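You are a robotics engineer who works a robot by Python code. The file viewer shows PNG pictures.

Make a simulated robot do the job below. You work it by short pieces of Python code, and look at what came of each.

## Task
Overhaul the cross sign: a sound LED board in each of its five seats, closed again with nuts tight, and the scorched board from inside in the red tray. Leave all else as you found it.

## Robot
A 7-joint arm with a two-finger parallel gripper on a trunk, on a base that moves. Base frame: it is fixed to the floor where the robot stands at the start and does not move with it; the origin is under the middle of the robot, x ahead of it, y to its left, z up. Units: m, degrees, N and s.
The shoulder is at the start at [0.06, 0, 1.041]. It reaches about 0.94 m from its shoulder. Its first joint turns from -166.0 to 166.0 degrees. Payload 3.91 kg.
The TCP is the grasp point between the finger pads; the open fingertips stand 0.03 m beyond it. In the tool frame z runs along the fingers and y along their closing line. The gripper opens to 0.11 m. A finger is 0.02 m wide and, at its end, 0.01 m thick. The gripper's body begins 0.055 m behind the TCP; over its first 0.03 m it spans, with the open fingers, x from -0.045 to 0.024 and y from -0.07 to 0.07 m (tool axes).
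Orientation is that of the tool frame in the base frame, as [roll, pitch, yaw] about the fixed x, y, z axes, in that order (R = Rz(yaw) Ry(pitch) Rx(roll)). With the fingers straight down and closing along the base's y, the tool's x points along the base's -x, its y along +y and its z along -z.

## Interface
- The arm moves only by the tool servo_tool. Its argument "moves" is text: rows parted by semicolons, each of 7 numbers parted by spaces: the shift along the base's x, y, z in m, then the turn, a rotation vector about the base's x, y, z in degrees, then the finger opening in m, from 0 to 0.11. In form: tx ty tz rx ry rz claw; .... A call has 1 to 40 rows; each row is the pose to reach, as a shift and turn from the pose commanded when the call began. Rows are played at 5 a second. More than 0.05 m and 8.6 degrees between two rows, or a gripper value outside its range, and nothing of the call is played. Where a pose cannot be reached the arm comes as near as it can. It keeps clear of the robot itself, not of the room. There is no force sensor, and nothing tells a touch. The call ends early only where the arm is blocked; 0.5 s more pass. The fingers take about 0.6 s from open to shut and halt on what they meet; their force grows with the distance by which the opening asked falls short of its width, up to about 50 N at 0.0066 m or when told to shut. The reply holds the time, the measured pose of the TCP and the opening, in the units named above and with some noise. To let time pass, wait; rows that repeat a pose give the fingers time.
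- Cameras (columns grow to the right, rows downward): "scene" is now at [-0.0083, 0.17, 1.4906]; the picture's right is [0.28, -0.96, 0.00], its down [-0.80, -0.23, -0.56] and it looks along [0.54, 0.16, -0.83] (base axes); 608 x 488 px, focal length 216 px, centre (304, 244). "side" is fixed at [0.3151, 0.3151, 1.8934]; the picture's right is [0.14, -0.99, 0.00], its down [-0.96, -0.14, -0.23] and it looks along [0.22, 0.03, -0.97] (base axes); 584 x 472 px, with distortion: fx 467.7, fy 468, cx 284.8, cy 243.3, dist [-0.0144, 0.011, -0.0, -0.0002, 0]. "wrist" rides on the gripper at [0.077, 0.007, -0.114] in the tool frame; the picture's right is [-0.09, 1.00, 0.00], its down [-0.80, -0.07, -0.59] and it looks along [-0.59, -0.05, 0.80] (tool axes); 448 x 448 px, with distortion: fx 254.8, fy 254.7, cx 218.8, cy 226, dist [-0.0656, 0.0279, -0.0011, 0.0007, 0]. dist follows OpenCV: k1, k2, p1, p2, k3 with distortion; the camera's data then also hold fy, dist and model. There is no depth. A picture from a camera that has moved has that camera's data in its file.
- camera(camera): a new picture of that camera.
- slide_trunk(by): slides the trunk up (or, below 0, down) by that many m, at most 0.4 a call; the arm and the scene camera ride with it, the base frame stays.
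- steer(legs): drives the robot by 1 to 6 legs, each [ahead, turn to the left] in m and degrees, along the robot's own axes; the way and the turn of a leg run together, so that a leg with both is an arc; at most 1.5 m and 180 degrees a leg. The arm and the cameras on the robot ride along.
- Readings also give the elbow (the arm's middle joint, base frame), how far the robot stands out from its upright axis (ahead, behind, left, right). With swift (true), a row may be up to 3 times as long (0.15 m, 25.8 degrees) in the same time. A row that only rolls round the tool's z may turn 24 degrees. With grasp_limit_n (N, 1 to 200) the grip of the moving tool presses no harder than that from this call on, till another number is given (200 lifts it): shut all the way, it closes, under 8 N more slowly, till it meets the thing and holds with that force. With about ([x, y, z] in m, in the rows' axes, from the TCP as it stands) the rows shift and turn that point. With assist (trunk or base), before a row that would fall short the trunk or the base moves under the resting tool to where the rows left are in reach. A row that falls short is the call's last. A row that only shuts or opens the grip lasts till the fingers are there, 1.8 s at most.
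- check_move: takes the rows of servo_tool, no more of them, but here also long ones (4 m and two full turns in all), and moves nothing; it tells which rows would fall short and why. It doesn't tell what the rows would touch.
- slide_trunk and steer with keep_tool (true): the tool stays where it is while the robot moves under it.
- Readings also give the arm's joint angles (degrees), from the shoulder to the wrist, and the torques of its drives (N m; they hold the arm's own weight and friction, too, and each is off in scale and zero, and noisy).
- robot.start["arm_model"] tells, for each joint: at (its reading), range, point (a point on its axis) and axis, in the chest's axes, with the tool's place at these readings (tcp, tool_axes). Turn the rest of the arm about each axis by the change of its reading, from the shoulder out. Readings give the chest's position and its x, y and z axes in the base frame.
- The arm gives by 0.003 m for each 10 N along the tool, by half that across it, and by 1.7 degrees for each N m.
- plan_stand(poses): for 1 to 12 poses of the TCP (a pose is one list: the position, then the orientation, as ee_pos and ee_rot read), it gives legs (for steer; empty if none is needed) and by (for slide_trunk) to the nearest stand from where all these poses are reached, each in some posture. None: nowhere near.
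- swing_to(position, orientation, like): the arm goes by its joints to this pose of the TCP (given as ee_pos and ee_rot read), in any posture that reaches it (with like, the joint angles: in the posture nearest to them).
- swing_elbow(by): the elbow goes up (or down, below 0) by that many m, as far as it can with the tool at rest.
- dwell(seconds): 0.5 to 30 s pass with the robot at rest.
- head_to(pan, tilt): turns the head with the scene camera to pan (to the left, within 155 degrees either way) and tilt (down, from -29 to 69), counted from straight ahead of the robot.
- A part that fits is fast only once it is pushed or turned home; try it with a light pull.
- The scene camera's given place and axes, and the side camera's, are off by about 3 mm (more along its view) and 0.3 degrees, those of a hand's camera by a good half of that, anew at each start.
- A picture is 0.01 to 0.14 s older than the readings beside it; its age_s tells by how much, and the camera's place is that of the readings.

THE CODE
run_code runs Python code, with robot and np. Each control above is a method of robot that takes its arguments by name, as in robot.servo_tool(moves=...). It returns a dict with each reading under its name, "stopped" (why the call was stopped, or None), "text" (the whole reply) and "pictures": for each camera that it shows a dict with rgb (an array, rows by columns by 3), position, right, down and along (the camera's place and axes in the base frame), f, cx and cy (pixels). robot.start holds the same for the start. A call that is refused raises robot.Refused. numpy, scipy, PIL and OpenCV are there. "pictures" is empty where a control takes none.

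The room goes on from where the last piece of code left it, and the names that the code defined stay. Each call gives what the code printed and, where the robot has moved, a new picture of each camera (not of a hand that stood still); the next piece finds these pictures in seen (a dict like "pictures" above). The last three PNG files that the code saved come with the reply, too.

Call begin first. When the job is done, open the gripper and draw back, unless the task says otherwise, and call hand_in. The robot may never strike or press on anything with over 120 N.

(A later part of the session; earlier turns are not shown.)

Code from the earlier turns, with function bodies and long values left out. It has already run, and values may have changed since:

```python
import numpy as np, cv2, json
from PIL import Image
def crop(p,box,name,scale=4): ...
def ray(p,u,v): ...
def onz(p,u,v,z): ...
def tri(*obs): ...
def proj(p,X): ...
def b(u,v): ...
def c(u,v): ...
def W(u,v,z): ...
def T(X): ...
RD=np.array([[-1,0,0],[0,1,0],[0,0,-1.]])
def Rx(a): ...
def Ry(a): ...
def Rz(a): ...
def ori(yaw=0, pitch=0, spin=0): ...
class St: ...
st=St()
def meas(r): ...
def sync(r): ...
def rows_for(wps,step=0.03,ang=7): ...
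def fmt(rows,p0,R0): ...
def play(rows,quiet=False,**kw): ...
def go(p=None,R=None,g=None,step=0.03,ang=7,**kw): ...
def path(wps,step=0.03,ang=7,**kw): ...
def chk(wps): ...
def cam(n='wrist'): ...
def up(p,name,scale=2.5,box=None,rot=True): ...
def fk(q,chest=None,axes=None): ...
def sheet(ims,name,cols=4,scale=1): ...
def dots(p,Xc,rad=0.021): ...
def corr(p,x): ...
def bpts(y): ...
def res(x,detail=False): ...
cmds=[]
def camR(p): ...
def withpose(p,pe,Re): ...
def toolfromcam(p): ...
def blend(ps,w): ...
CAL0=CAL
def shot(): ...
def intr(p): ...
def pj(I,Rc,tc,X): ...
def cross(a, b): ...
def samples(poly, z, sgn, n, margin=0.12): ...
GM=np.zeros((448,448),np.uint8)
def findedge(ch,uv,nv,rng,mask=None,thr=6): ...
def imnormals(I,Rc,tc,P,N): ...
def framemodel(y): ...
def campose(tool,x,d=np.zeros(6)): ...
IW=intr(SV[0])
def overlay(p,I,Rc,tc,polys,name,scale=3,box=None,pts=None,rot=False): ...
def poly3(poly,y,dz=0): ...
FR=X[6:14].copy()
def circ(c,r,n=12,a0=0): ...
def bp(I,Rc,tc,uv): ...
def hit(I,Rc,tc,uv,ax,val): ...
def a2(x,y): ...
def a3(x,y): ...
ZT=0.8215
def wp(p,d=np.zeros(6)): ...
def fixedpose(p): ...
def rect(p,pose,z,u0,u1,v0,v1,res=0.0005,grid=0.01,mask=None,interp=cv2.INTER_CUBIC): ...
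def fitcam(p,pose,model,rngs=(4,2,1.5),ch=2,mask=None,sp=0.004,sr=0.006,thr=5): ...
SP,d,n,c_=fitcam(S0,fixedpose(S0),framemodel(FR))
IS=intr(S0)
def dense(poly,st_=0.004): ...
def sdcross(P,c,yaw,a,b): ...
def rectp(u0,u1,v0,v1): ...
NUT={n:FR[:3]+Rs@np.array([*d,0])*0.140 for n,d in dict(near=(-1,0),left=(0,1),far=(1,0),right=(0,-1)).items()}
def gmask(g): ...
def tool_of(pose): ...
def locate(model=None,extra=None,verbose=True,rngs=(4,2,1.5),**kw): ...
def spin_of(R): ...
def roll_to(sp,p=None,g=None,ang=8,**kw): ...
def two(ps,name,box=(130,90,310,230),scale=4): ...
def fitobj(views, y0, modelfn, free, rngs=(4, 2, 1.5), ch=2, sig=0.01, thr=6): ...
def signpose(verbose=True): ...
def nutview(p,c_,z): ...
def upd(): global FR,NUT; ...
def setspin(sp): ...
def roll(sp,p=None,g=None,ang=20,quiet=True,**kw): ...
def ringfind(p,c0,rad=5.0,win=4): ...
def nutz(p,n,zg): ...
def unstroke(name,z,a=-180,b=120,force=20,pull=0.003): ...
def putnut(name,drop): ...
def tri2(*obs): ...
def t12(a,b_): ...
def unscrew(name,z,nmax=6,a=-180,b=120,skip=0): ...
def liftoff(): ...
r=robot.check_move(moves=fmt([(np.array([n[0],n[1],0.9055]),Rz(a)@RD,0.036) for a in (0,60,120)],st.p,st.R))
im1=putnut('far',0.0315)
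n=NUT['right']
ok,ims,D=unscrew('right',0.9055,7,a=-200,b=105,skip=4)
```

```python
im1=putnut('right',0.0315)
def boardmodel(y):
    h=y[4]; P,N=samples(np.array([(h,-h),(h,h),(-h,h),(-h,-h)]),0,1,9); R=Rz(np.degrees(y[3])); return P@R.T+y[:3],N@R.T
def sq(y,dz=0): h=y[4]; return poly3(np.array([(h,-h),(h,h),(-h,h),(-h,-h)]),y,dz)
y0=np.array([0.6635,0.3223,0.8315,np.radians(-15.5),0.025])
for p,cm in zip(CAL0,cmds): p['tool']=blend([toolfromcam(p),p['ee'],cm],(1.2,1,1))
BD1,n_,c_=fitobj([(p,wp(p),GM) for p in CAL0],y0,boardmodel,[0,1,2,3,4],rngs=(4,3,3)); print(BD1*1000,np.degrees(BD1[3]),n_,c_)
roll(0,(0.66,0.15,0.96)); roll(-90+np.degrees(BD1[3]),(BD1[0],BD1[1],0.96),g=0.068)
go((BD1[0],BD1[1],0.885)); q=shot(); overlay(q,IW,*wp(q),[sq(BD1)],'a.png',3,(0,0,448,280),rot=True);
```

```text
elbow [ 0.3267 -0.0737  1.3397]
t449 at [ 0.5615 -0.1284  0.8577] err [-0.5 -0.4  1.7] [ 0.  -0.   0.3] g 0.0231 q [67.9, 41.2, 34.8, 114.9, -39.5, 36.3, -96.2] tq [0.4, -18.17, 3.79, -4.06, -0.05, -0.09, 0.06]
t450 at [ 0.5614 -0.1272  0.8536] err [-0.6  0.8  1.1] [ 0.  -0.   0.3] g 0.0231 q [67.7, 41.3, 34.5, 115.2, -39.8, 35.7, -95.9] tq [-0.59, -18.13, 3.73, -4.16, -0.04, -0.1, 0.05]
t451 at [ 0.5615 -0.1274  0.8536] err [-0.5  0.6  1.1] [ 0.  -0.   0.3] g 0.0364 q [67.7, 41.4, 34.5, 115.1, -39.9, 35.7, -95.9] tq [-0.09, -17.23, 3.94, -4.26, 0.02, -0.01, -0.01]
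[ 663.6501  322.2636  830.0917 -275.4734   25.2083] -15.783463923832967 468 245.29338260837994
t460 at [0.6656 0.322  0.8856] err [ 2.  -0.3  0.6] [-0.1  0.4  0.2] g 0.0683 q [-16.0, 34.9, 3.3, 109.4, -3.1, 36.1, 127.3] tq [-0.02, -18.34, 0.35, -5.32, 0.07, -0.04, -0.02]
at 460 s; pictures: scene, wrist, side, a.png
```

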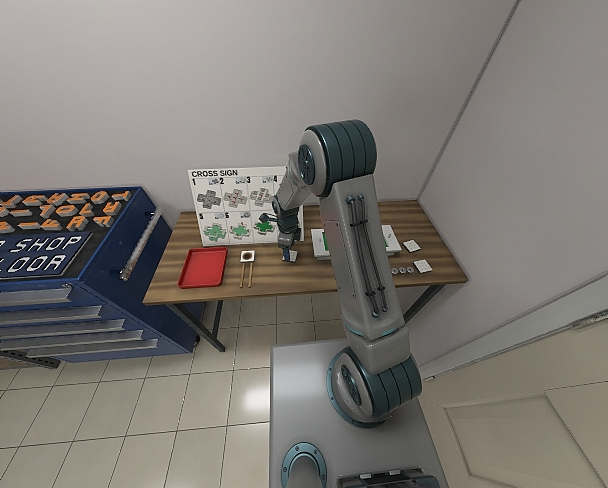

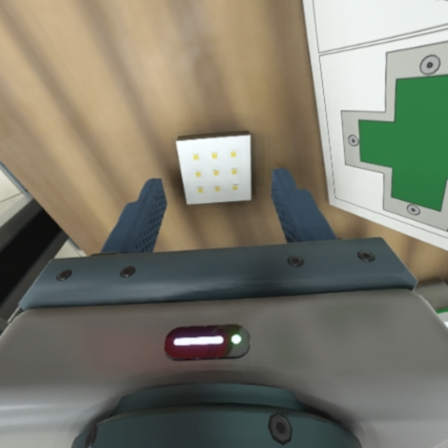

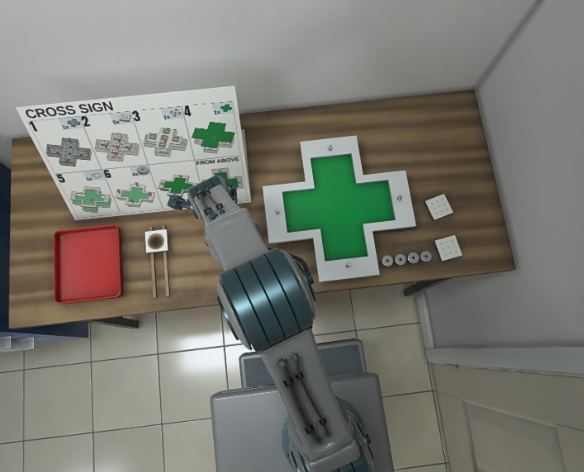

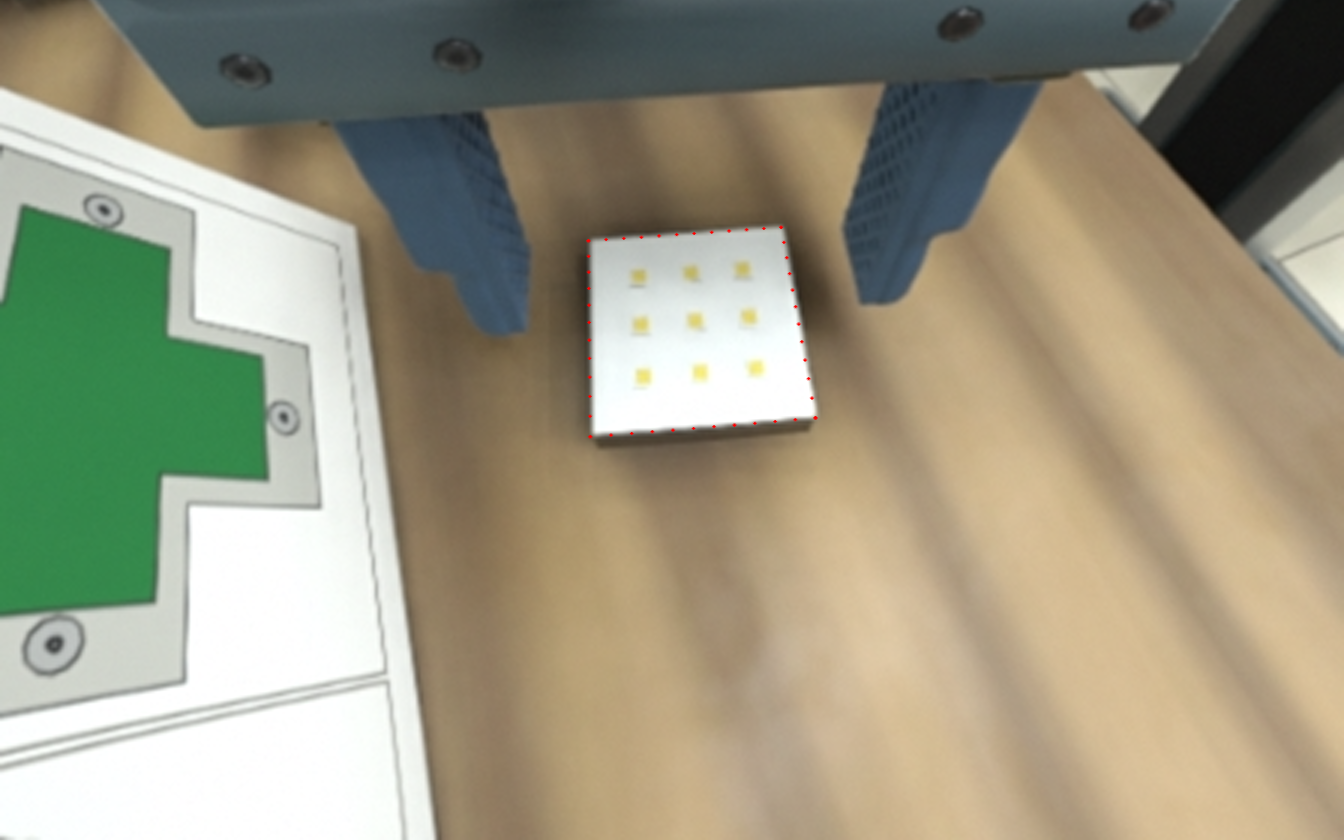

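```python
go((BD1[0],BD1[1],0.8525),step=0.008); go(g=0,grasp_limit_n=15); a=shot()
go((BD1[0],BD1[1],0.90),step=0.012); b_=shot()
roll(-90,(0.62,0.36,1.0))
Rv=Rx(80)@Rz(-90)@RD
chk([((0.58,0.42,1.05),Rv)])
two([a,b_],'a.png',(130,110,310,240),4)
```

```text
t461 at [0.6637 0.3238 0.8532] err [0.1 1.5 0.7] [-0.1  0.4  0.2] g 0.0683 q [-16.5, 38.4, 2.7, 109.9, -3.0, 32.1, 127.4] tq [-0.27, -19.34, 0.27, -4.84, 0.03, -0.04, 0.03]
t463 at [0.664  0.3237 0.8535] err [0.3 1.4 1. ] [-0.2  0.4  0.2] g 0.0496 q [-16.6, 38.4, 2.6, 109.8, -3.0, 32.1, 127.4] tq [-0.04, -19.0, 0.48, -4.73, 0.05, 0.0, -0.02]
t464 at [0.6628 0.3227 0.901 ] err [-0.9  0.4  1. ] [-0.2  0.5  0.2] g 0.0496 q [-15.4, 32.9, 4.1, 109.6, -3.6, 38.0, 127.9] tq [-0.08, -18.01, 0.44, -5.7, 0.09, 0.0, -0.05]
every row is in reach
at 466 s; pictures: scene, wrist, side, a.png
```

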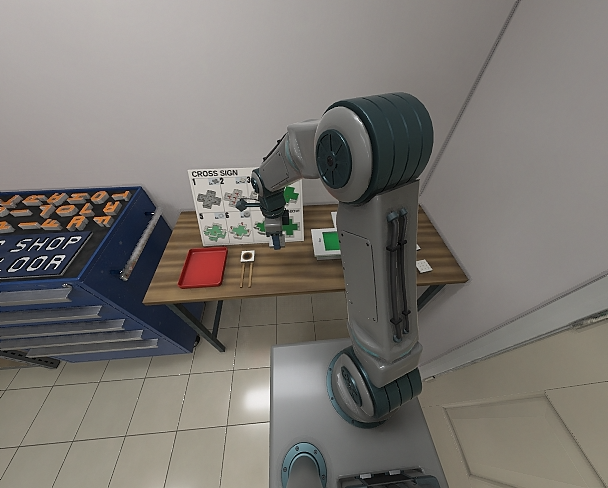

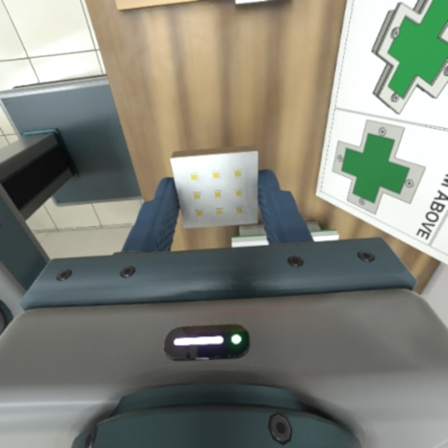

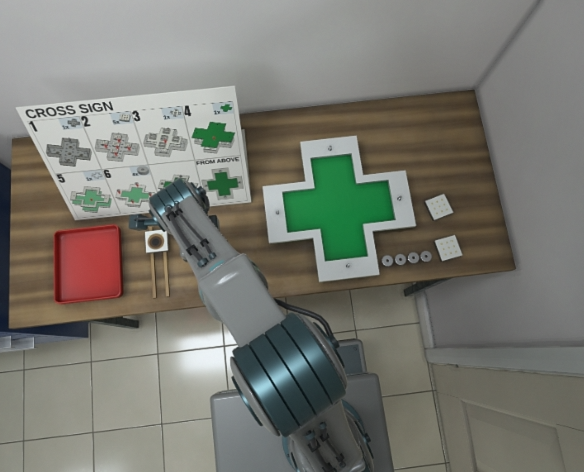

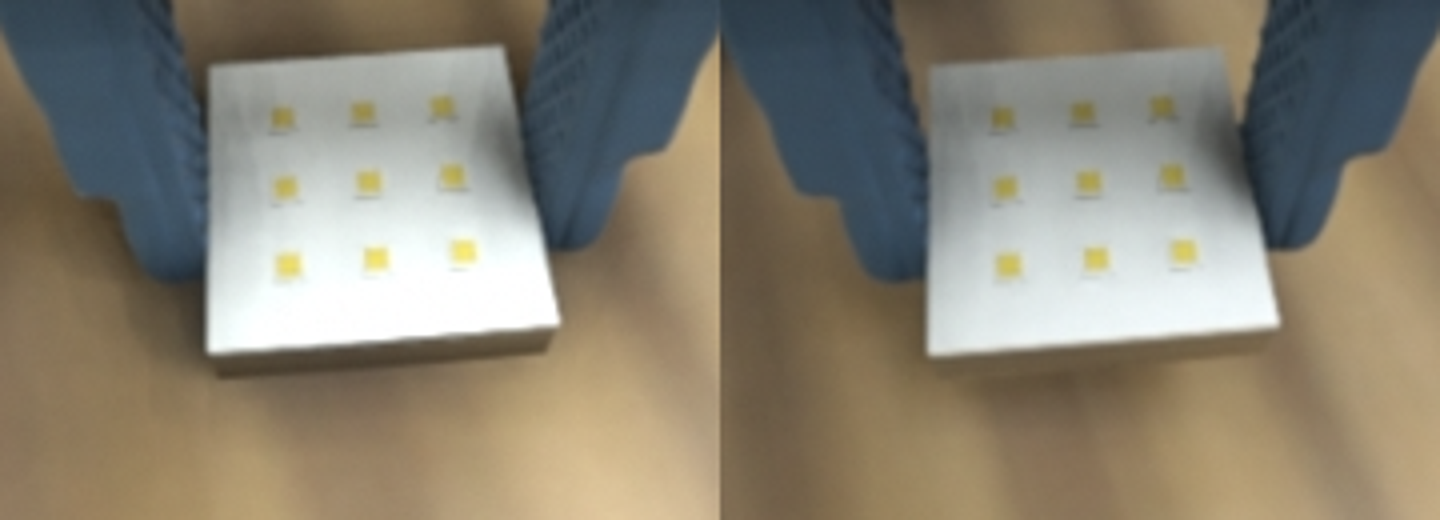

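```python
R0=st.R.copy()
wps=[((0.60,0.36,1.10),Rx(40)@R0),((0.58,0.32,1.20),Rx(80)@R0),((0.56,0.28,1.28),Rx(125)@R0)]
r=robot.check_move(moves=fmt(rows_for(wps,0.2,40),st.p,st.R)); print(r['text'])
if 'every row' in r['text']:
    path(wps); 
    a=cam('side'); b_=cam('scene')
    uv=pj(IS,*SP,st.p)[0]; uv2=proj(b_,W(*st.p))[0]
    sheet([np.array(Image.fromarray(x['rgb']).crop((int(u[0])-50,int(u[1])-50,int(u[0])+50,int(u[1])+50))) for x,u in((a,uv),(b_,uv2))],'a.png',2,6)
```

```text
every row is in reach
t470 at [0.5596 0.2798 1.28  ] err [-0.4 -0.2  0. ] [-0.2 -0.2 -0.1] g 0.0496 q [37.5, 14.3, 31.3, 131.8, 102.7, 115.3, 40.9] tq [-0.41, -9.82, 0.96, -5.09, 0.69, 0.73, -0.02]
at 470 s; pictures: scene, wrist, side, a.png
```

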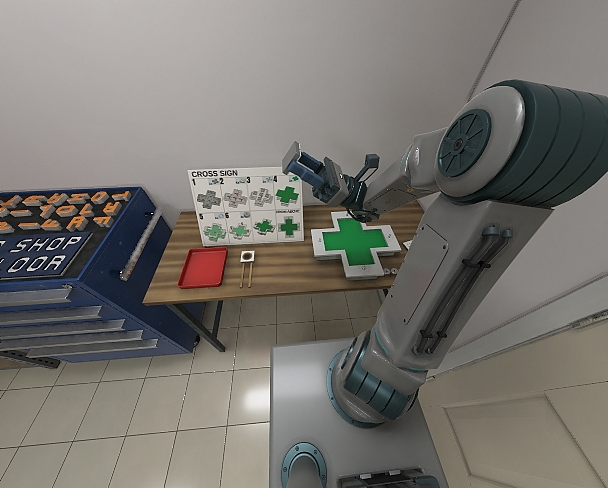

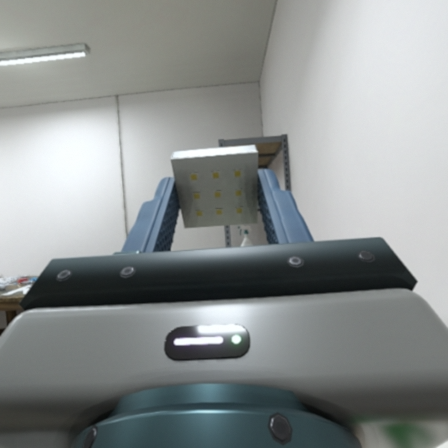

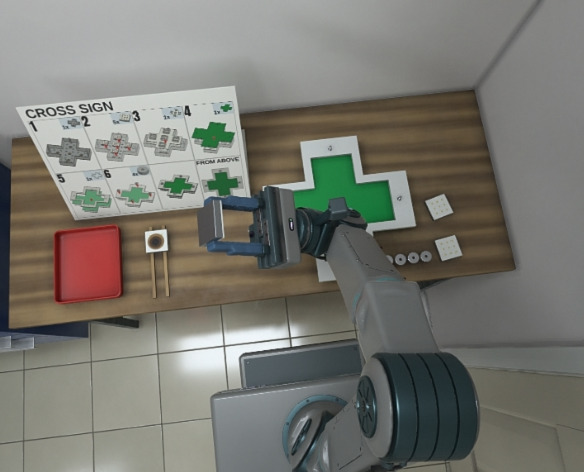

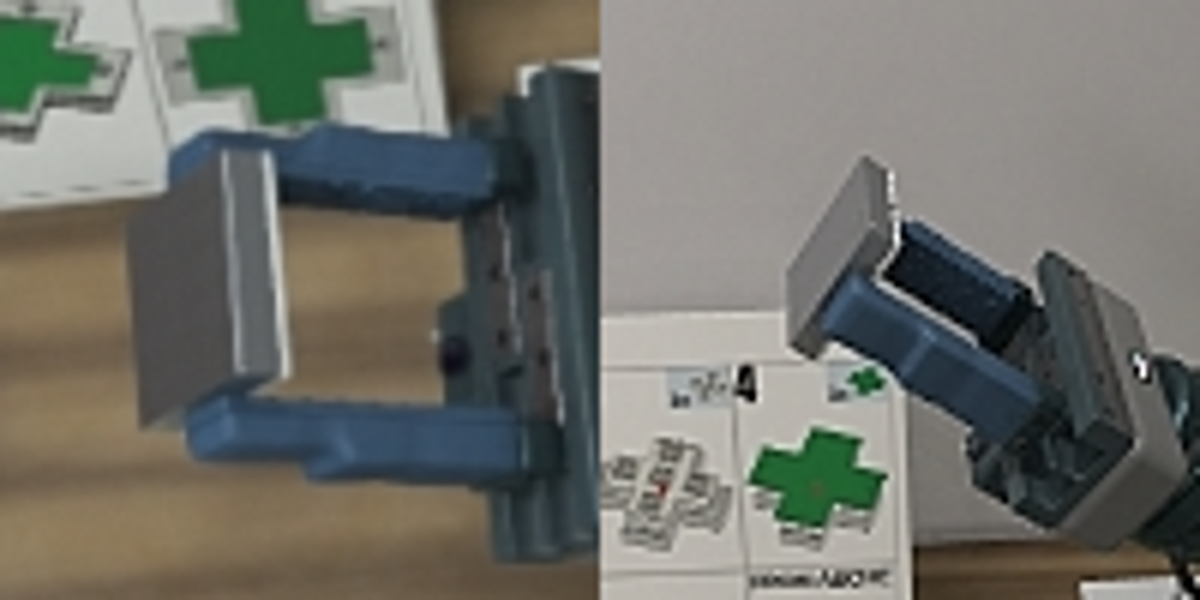

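```python
path([wps[1],wps[0],((0.62,0.38,1.0),R0),((0.672,0.411,0.90),R0)]); st.sp=-90
go((0.672,0.411,0.858),step=0.012,quiet=True); go((0.672,0.411,0.8523),step=0.003); a=shot()
go(g=0.066); b_=shot(); go((0.672,0.411,0.91),step=0.015,quiet=True); c_=shot()
go((0.60,0.33,1.0),g=0.11,quiet=True)
BD1b,n_,cc=fitobj([(c_,wp(c_),gmask(0.066))],[0.672,0.411,0.830,0,0.0252],boardmodel,[0,1,3],rngs=(4,2,2)); print(BD1b*1000,n_,cc)
two([a,b_,c_],'a.png',(130,110,310,240),3)
```

```text
t475 at [0.6714 0.4089 0.8999] err [-0.6 -2.1 -0.1] [-0.1 -0.   0.2] g 0.0496 q [-15.9, 38.5, 15.7, 100.5, -14.2, 43.1, 129.4] tq [-0.85, -20.16, 1.82, -5.63, 0.08, -0.15, 0.04]
t477 at [0.6723 0.4118 0.8546] err [0.3 0.8 2.3] [-0.1 -0.   0.2] g 0.0496 q [-16.5, 43.4, 14.8, 100.7, -16.4, 38.1, 131.1] tq [-0.73, -20.06, 1.82, -5.54, 0.04, -0.04, 0.05]
t478 at [0.6725 0.4123 0.8542] err [0.5 1.3 1.9] [-0.1 -0.   0.2] g 0.0659 q [-16.6, 43.4, 14.8, 100.6, -16.4, 38.1, 131.1] tq [-0.08, -20.36, 1.93, -5.16, 0.05, -0.04, 0.01]
[672.0529 410.4717 830.      -1.0089  25.2   ] 36 1.2966666059869776
at 480 s; pictures: scene, wrist, side, a.png
```

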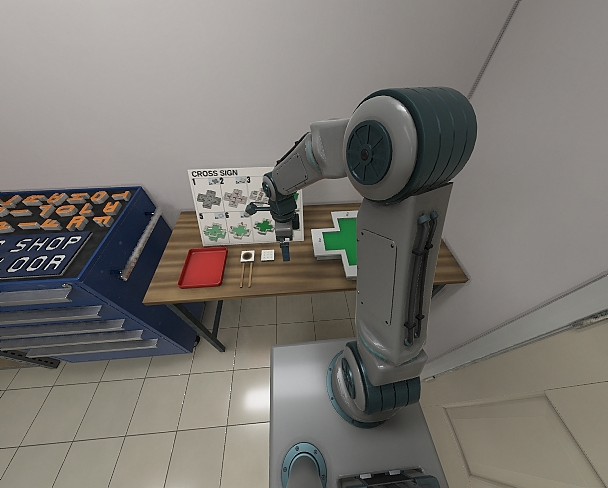

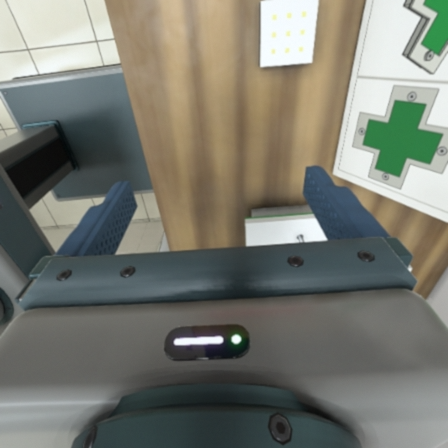

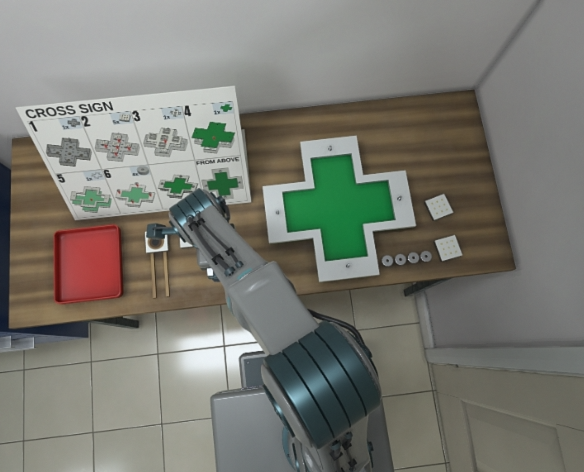

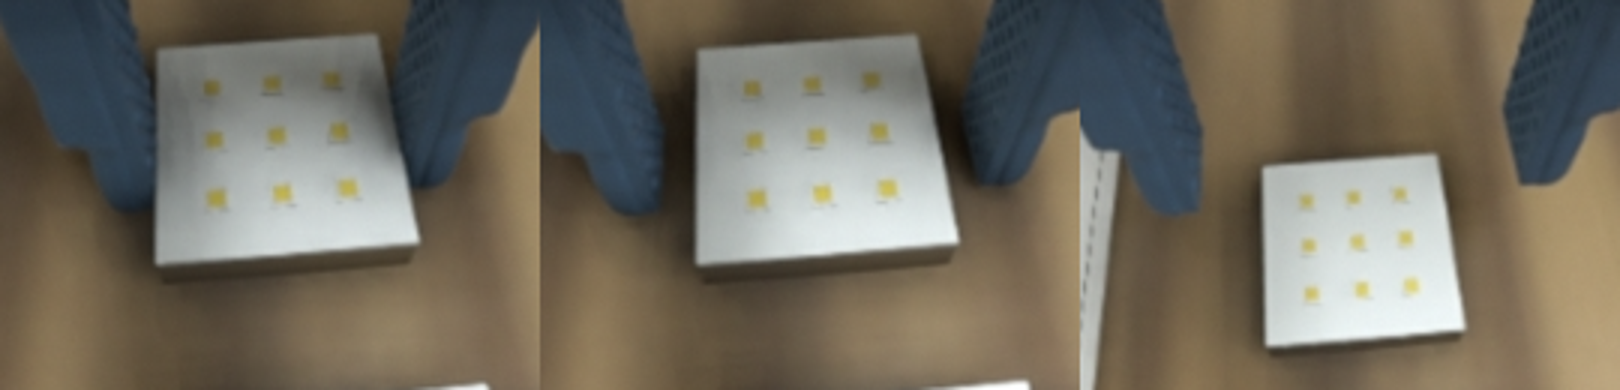

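```python
roll(0,(0.62,0.2,1.08))
r=robot.steer(legs=[[-0.21,0]]); sync(r)
r=robot.slide_trunk(by=-0.10); sync(r); print(r['text']); print(st.p,T([*r['robot x, y, heading'][:2],0]))
RH=ori(0,90,90); print(RH)
chk([((0.46,0.15,0.97),ori(0,45,45)),((0.46,0.1295,0.8665),RH),((0.548,0.1295,0.8665),RH),((0.548,0.1295,0.92),RH),((0.415,0.3605,0.92),RH),((0.415,0.3605,0.8275),RH),((0.32,0.3605,0.8275),RH)])
```

```text
time: 486.7
ee_pos: [0.3487, 0.2965, 0.9802]
ee_rot: [180.0, 0.2, -165.2]
gripper_width: 0.1101
joint angles: [20.2, 9.0, 27.1, 112.8, -4.7, 59.1, 9.6]
joint torques: [-0.6, -10.83, 0.72, -6.64, -0.03, -0.09, 0.05]
elbow: [0.0554, 0.1655, 1.3303]
trunk travel left (down, up): [-0.406, 0.204]
robot x, y, heading: [-0.0984, 0.1387, 15.7]
stands out: [0.518, 0.258, 0.258, 0.258]
chest position: [-0.0949, 0.1406, 0.9625]
chest axes: [[0.9636, 0.2675, -0.0001], [-0.2675, 0.9636, -0.0001], [0.0001, 0.0001, 1.0]]
head pan, tilt: [-5.1, 50.1]
[0.4136 0.1961 0.9802] [-0.0591  0.1594  0.    ]
[[-0. -0.  1.]
 [-1.  0.  0.]
 [-0. -1. -0.]]
would fall short: row 3, 4, 5, 10 (row 3: joint 4 at its end (1 is at the shoulder); short by 0.011 m and 6.0 degrees; the last pose is in reach with the trunk moved by -0.3 m; with assist the robot looks for a place from which the rows are in reach)
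at 487 s; pictures: scene, wrist, side
```

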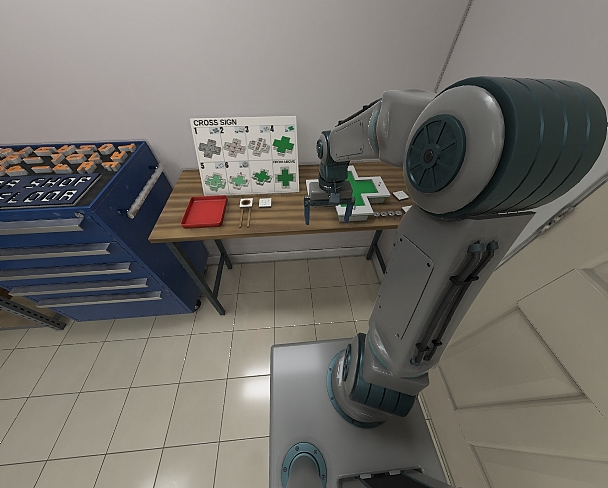

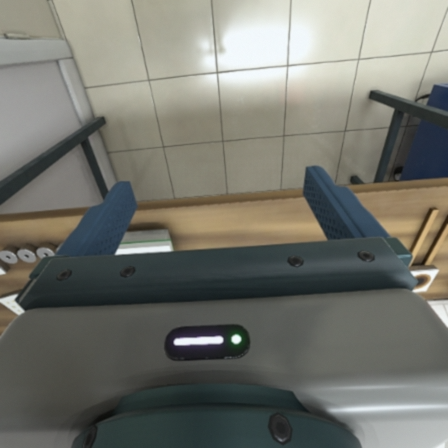

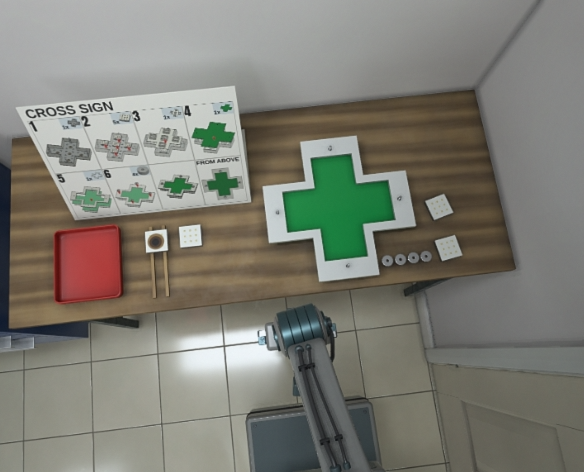

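```python
r=robot.steer(legs=[[-0.14,0]]); sync(r); print(r['stopped'],st.p,T([*r['robot x, y, heading'][:2],0]))
chk([((0.42,0.15,0.98),ori(0,20,20)),((0.45,0.15,0.93),ori(0,60,60)),((0.46,0.1295,0.8665),RH),((0.548,0.1295,0.8665),RH),((0.548,0.1295,0.92),RH),((0.415,0.3605,0.92),RH),((0.415,0.3605,0.8275),RH),((0.33,0.3605,0.8275),RH)])
```

```text
None [0.277  0.1949 0.9808] [-0.1994  0.1599  0.    ]
every row is in reach
at 488 s; pictures: scene, wrist, side
```

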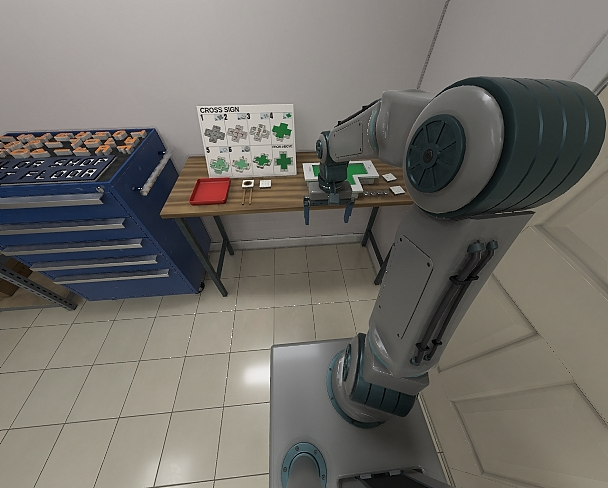

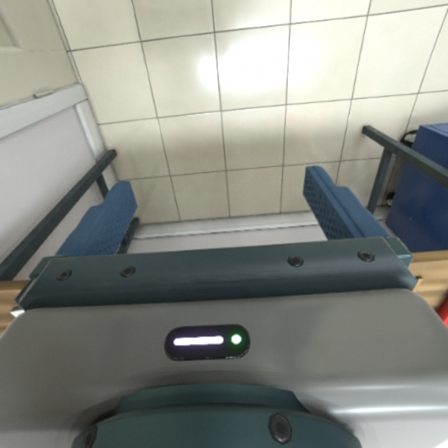

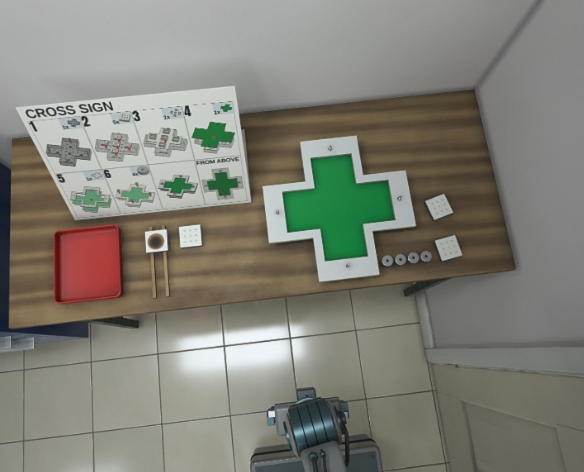

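```python
upd(); SIDE_closed=cam('side'); FRc=FR.copy()
path([((0.40,0.15,0.98),ori(0,20,20),0.05),((0.43,0.15,0.93),ori(0,60,60),0.04),((0.44,0.1295,0.8665),RH,0.028),((0.46,0.1295,0.8665),RH,0.028)])
print(st.last['text']); H1=shot()
def cover_polys(y): return [poly3(cross(y[4],y[5]),y),poly3(cross(y[4],y[5]),y,-0.012),poly3(cross(0.055,0.155),y,-0.051)]
def upH(p,name,polys=(),pose=None,scale=4,box=(110,20,330,260)):
    im=overlay(p,IW,*(pose or wp(p)),polys,None,scale,box); im=np.rot90(im,1)
    if name: Image.fromarray(im).save(name)
    return im
upH(H1,'a.png',cover_polys(FR));
```

```text
sign moved (mm, mm, deg) [-0.09 -0.35] 0.14 156 45
t493 at [0.4577 0.1275 0.8657] err [-2.3 -2.  -0.8] [-0.  -0.  -0.2] g 0.0325 q [-44.4, 70.4, -59.3, 125.8, 9.1, -78.4, -36.7] tq [-0.41, -17.91, -8.67, -1.06, 0.93, -0.63, -0.02]
time: 493.4
ee_pos: [0.4091, 0.2416, 0.8657]
ee_rot: [-90.0, 0.0, -75.2]
gripper_width: 0.0325
joint angles: [-44.4, 70.4, -59.3, 125.8, 9.1, -78.4, -36.7]
joint torques: [-0.41, -17.91, -8.67, -1.06, 0.93, -0.63, -0.02]
elbow: [0.038, 0.4181, 1.0746]
joints allow a turn about the tool's z of: [360.0, -120.0]
trunk travel left (down, up): [-0.407, 0.203]
robot x, y, heading: [-0.2341, 0.1028, 15.3]
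stands out: [0.683, 0.253, 0.314, 0.258]
chest position: [-0.2309, 0.1036, 0.9636]
chest axes: [[0.9642, 0.2651, 0.0], [-0.2651, 0.9642, -0.0001], [-0.0001, 0.0001, 1.0]]
head pan, tilt: [-5.1, 50.1]
at 493 s; pictures: scene, wrist, side, a.png
```

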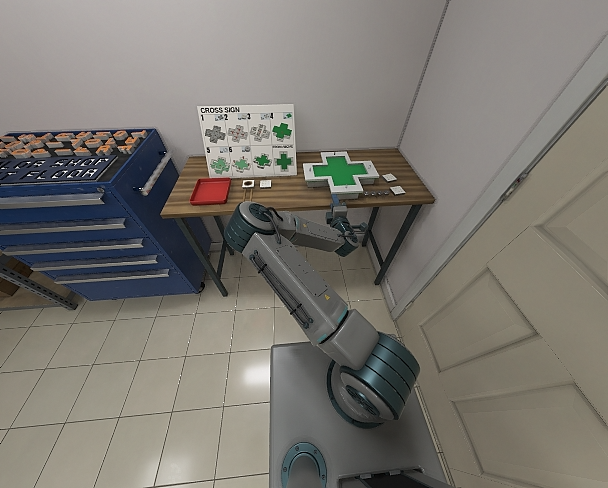

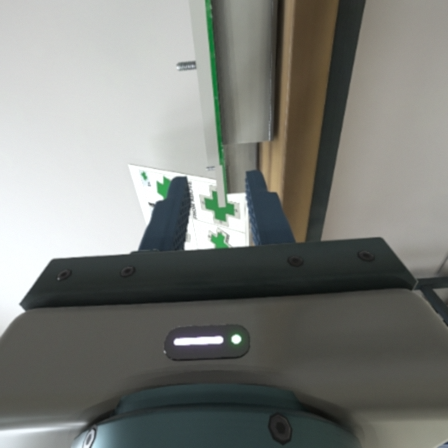

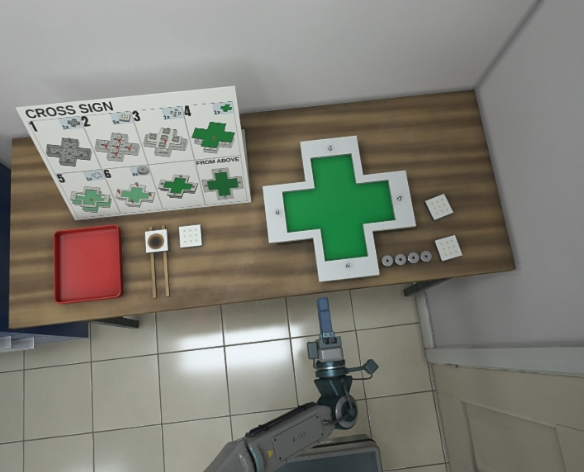

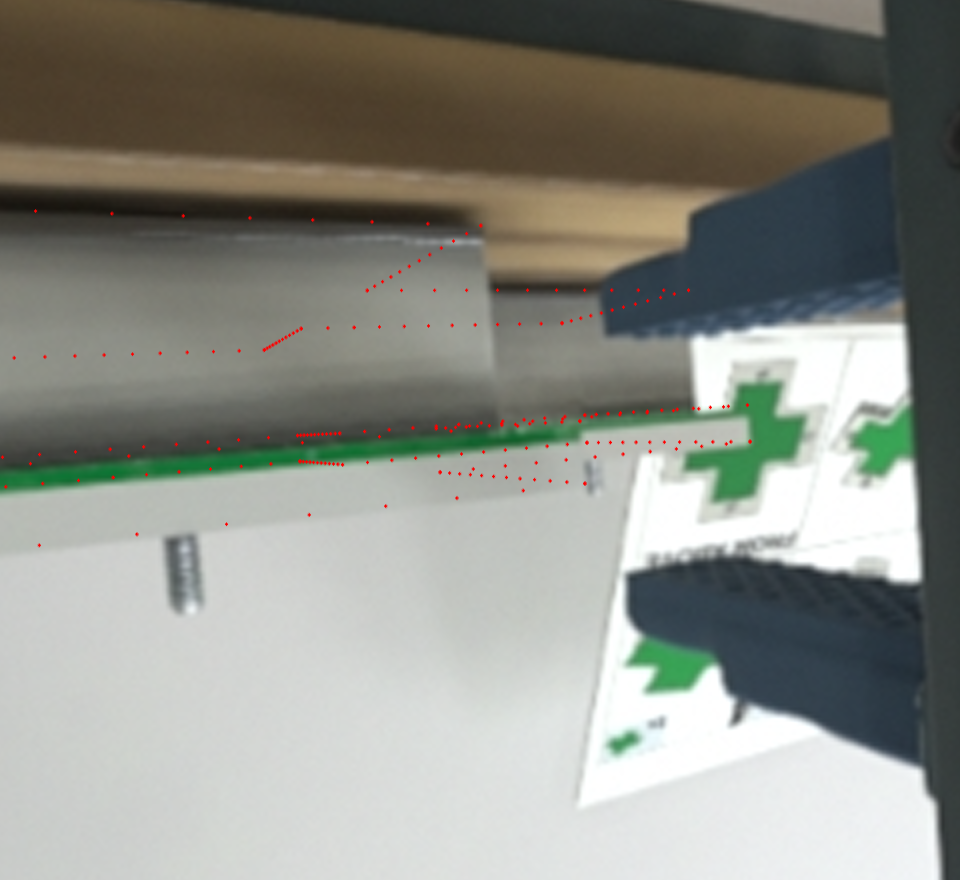

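```python
def upH(p,name,polys=(),pose=None,scale=4,box=(110,20,330,260)):
    im=overlay(p,IW,*(pose or wp(p)),polys,None,scale,box); im=np.ascontiguousarray(np.rot90(im,-1))
    if name: Image.fromarray(im).save(name)
    return im
print((toolfromcam(H1)[0]-st.p)*1000,(H1['ee'][0]-st.p)*1000)
go((0.49,0.1305,0.867),step=0.01); H2=shot(); print((toolfromcam(H2)[0]-st.p)*1000,(H2['ee'][0]-st.p)*1000)
H2['tool']=blend([toolfromcam(H2),H2['ee']],(1,1))
def vline(u,v,z0,z1): return [(u,v,z0),(u,v,z1)]
def feats(y):
    c=poly3(cross(0.055,0.155),y); f=poly3(cross(y[4],y[5]),y)
    i=np.argmin(np.linalg.norm(c[:,:2]-[0.538,0.118],axis=1))
    return [vline(*c[i,:2],ZT,0.8605),vline(*f[i,:2],0.8605,0.8725),[f[i],f[i+1]],[f[i]-[0,0,.012],f[i+1]-[0,0,.012]]]
upH(H2,'a.png',feats(FR),scale=5,box=(150,60,300,260)); print(H2['tool'][0])
```

```text
[-3.3812 -0.9686 -0.3132] [-2.3091 -2.0152 -0.8   ]
t495 at [0.4882 0.1299 0.8664] err [-1.8 -0.6 -0.6] [-0.  -0.1 -0.1] g 0.0292 q [-43.0, 70.9, -59.2, 120.2, 8.8, -74.3, -37.2] tq [-0.41, -18.39, -9.03, -1.49, 1.04, -0.71, -0.03]
[-1.2891 -0.1786  0.3945] [-1.7539 -0.6426 -0.6   ]
[0.4885 0.1301 0.8669]
at 495 s; pictures: scene, wrist, side, a.png
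```

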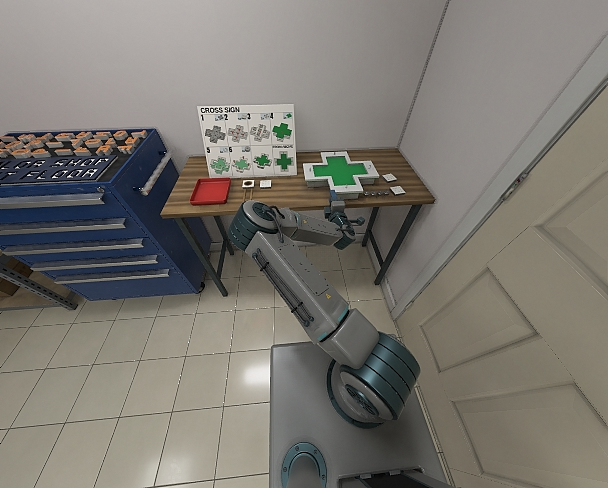

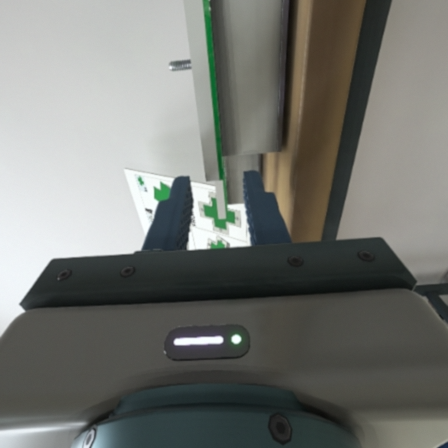

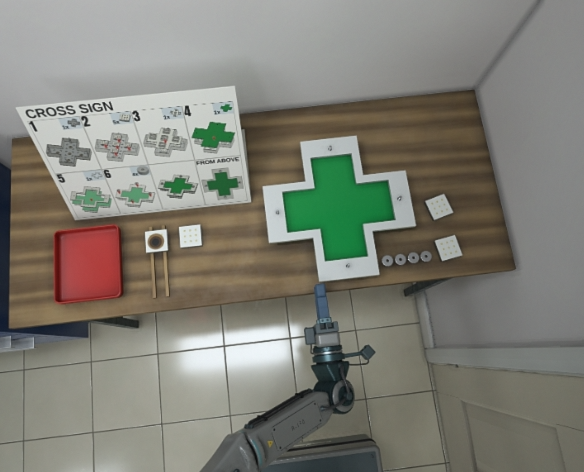

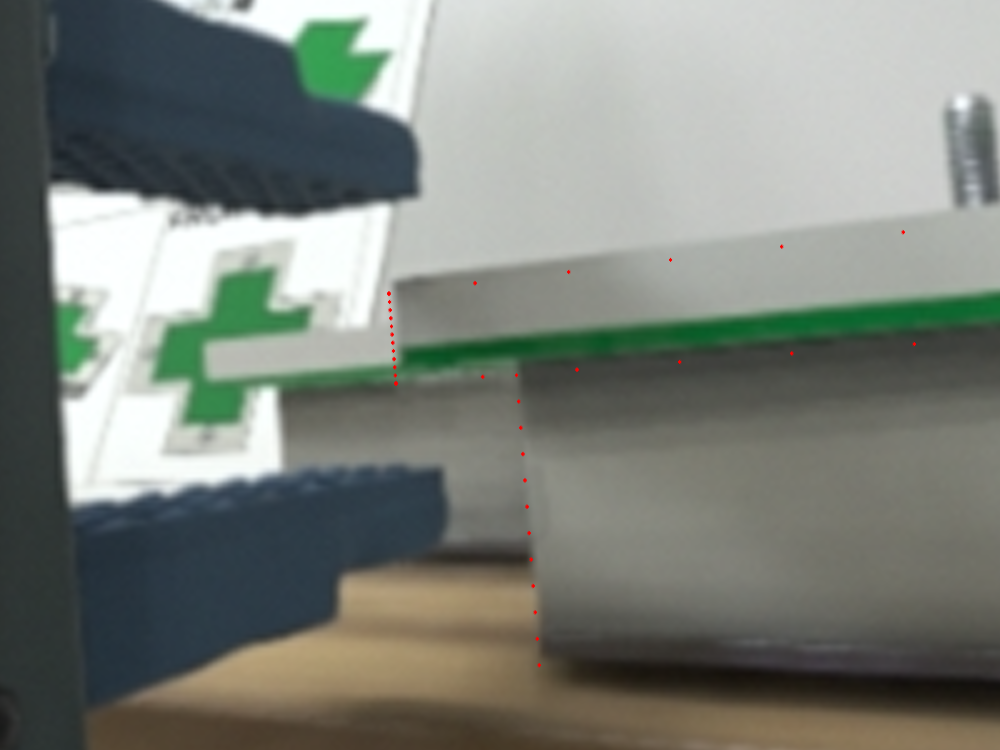

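```python
go((0.52,0.1302,0.868),step=0.006); H3=shot()
go((0.549,0.1302,0.868),step=0.006); H4=shot(); upd()
for h in (H3,H4): h['tool']=blend([toolfromcam(h),h['ee']],(1,1)); print(h['tool'][0])
sheet([upH(h,None,feats(FR),scale=4,box=(150,60,300,260)) for h in (H3,H4)],'a.png',2)
Image.fromarray(rect(cam('side'),SP,0.885,0.42,0.66,-0.03,0.26,0.0003,0.02)).save('b.png')
```

```text
t497 at [0.518  0.1303 0.867 ] err [-2.   0.1 -1. ] [-0.  -0.1 -0.1] g 0.0286 q [-41.1, 71.5, -59.1, 114.5, 8.3, -70.4, -37.6] tq [-0.46, -19.35, -9.37, -1.64, 0.93, -0.69, -0.02]
t498 at [0.5482 0.1282 0.8661] err [-0.8 -2.  -1.9] [-0.  -0.1 -0.1] g 0.0286 q [-39.0, 72.4, -58.9, 108.5, 8.0, -66.7, -37.9] tq [-0.54, -20.14, -9.45, -1.91, 0.91, -0.75, -0.03]
sign moved (mm, mm, deg) [-0.07 -0.37] 0.14 152 44
[0.5177 0.1303 0.8666]
[0.5478 0.1285 0.8664]
at 498 s; pictures: scene, wrist, side, a.png, b.png
```

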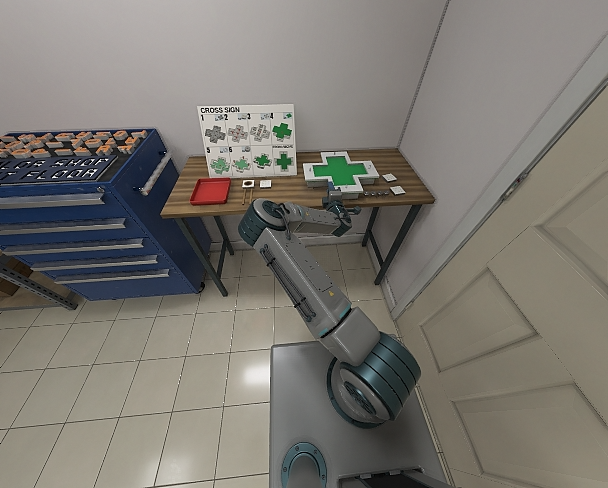

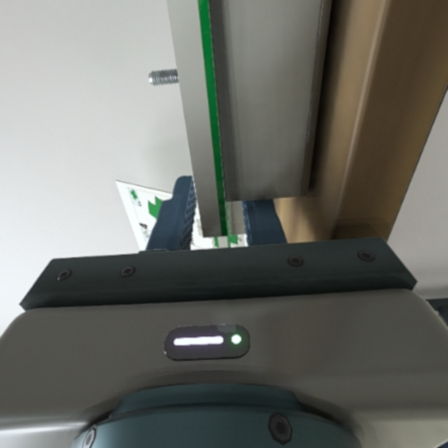

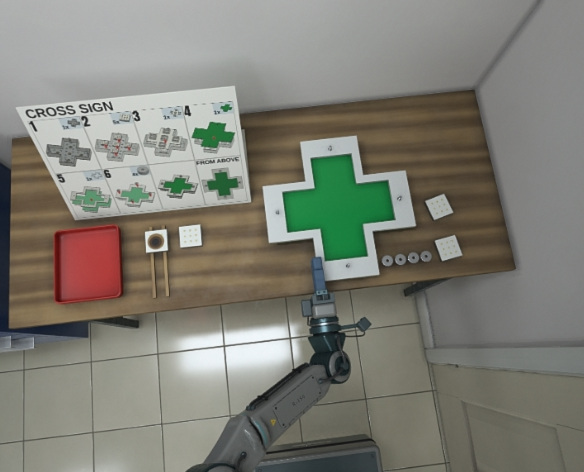

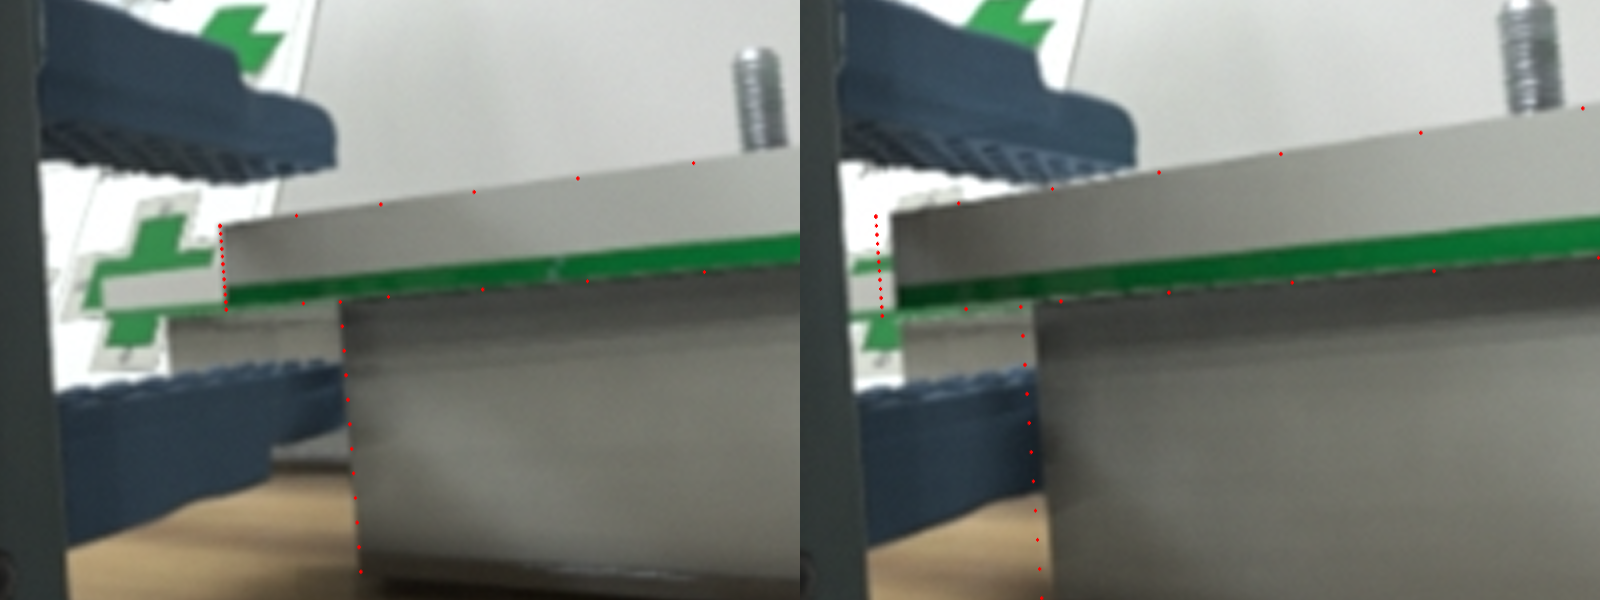

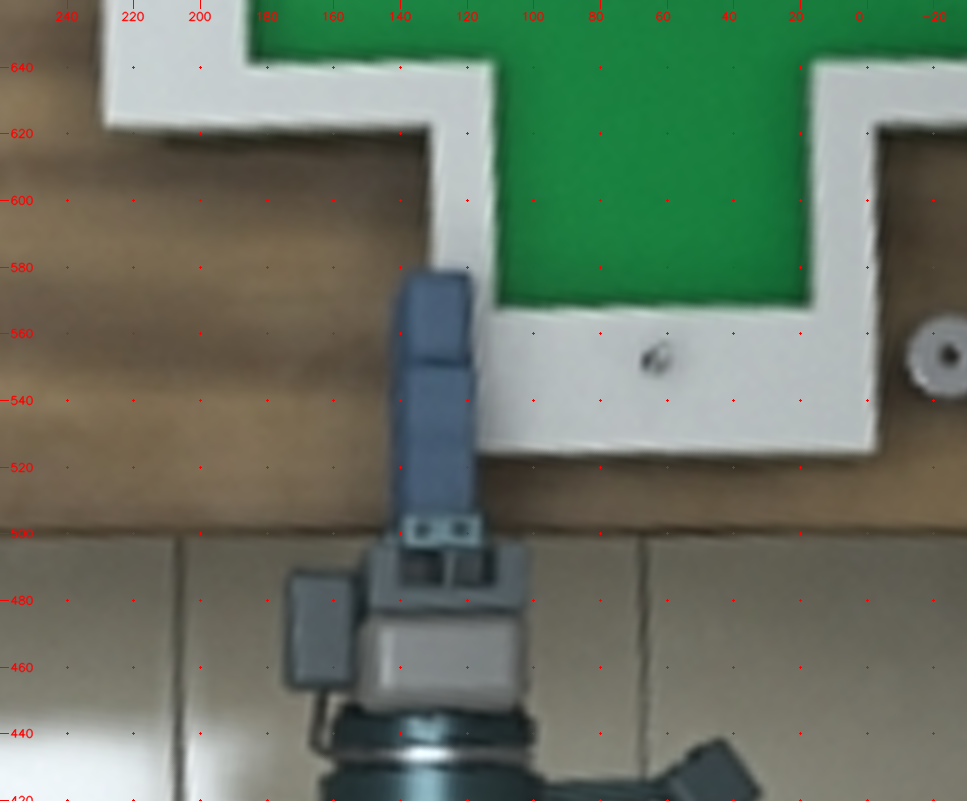

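```python
def R6(y): return Rz(np.degrees(y[3]))@Ry(np.degrees(y[9]))@Rx(np.degrees(y[8]))
def fm6(y):
    P1_,N1=samples(cross(y[4],y[5]),0,1,7);P2_,N2=samples(cross(y[6],y[7]),0,-1,6); R=R6(y)
    return np.vstack([P1_,P2_])@R.T+y[:3],np.vstack([N1,N2])@R.T
robot.head_to(pan=0,tilt=38)
SCN0=cam('scene'); SCP,d,n_,c_=fitcam(SCN0,fixedpose(SCN0),framemodel(FR),rngs=(2,1.5,1),sp=0.002,sr=0.006); print(d*1000,n_,c_)
SCD=d; SCN0pose=fixedpose(SCN0)
Y=np.r_[FR,0,0]
def coverpose(y0,rngs=(3,1.5,1),sig=0.02):
    a=cam('side'); b_=cam('scene')
    dz=T(b_['position'])-SCN0pose[1]; pose=(SCP[0],SCP[1]+(dz if np.linalg.norm(dz)>0.003 else 0))
    y,n,c_=fitobj([(a,SP,None),(b_,pose,None)],y0,fm6,[0,1,2,3,8,9],rngs=rngs,sig=sig)
    print('cover',np.round(y[:3]*1000,1),'yaw,roll,pitch',np.round(np.degrees(y[[3,8,9]]),2),n,round(c_),'camshift',np.round(dz*1000,1)); return y
Y0=coverpose(Y)
go(g=0,grasp_limit_n=200); G1=shot(); Y1=coverpose(Y)
go(st.p+[0,0,0.005],step=0.002); G2=shot(); Y2=coverpose(Y1)
sheet([upH(h,None,scale=3.2,box=(130,0,330,260)) for h in (G1,G2)],'a.png',2)
```

```text
[-1.6641  0.6424 -3.9745 -5.4696  2.0559 -0.8331] 143 53.33915842852864
cover [693.1  62.5 872.6] yaw,roll,pitch [0.31 0.1  0.08] 295 91 camshift [0. 0. 0.]
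t504 at [0.5473 0.1295 0.8672] err [-1.7 -0.7 -0.8] [-0.  -0.1 -0.1] g 0.0116 q [-39.1, 72.3, -58.9, 108.7, 8.0, -66.7, -37.9] tq [-0.09, -18.78, -8.2, -1.98, 0.5, -0.38, -0.03]
cover [693.1  62.3 871.5] yaw,roll,pitch [ 0.26 -0.12 -0.15] 298 92 camshift [-0.4  0.   0. ]
t507 at [0.5481 0.1296 0.8722] err [-0.9 -0.6 -0.8] [ 0.2  0.6 -0.2] g 0.0116 q [-39.2, 71.5, -59.2, 108.8, 6.9, -65.9, -37.5] tq [-0.06, -22.05, -11.23, -3.14, 1.59, -1.37, -0.15]
cover [694.   62.4 873.9] yaw,roll,pitch [ 0.17 -0.01  0.53] 296 91 camshift [ 0.4 -0.1  0. ]
at 507 s; pictures: scene, wrist, side, a.png
```

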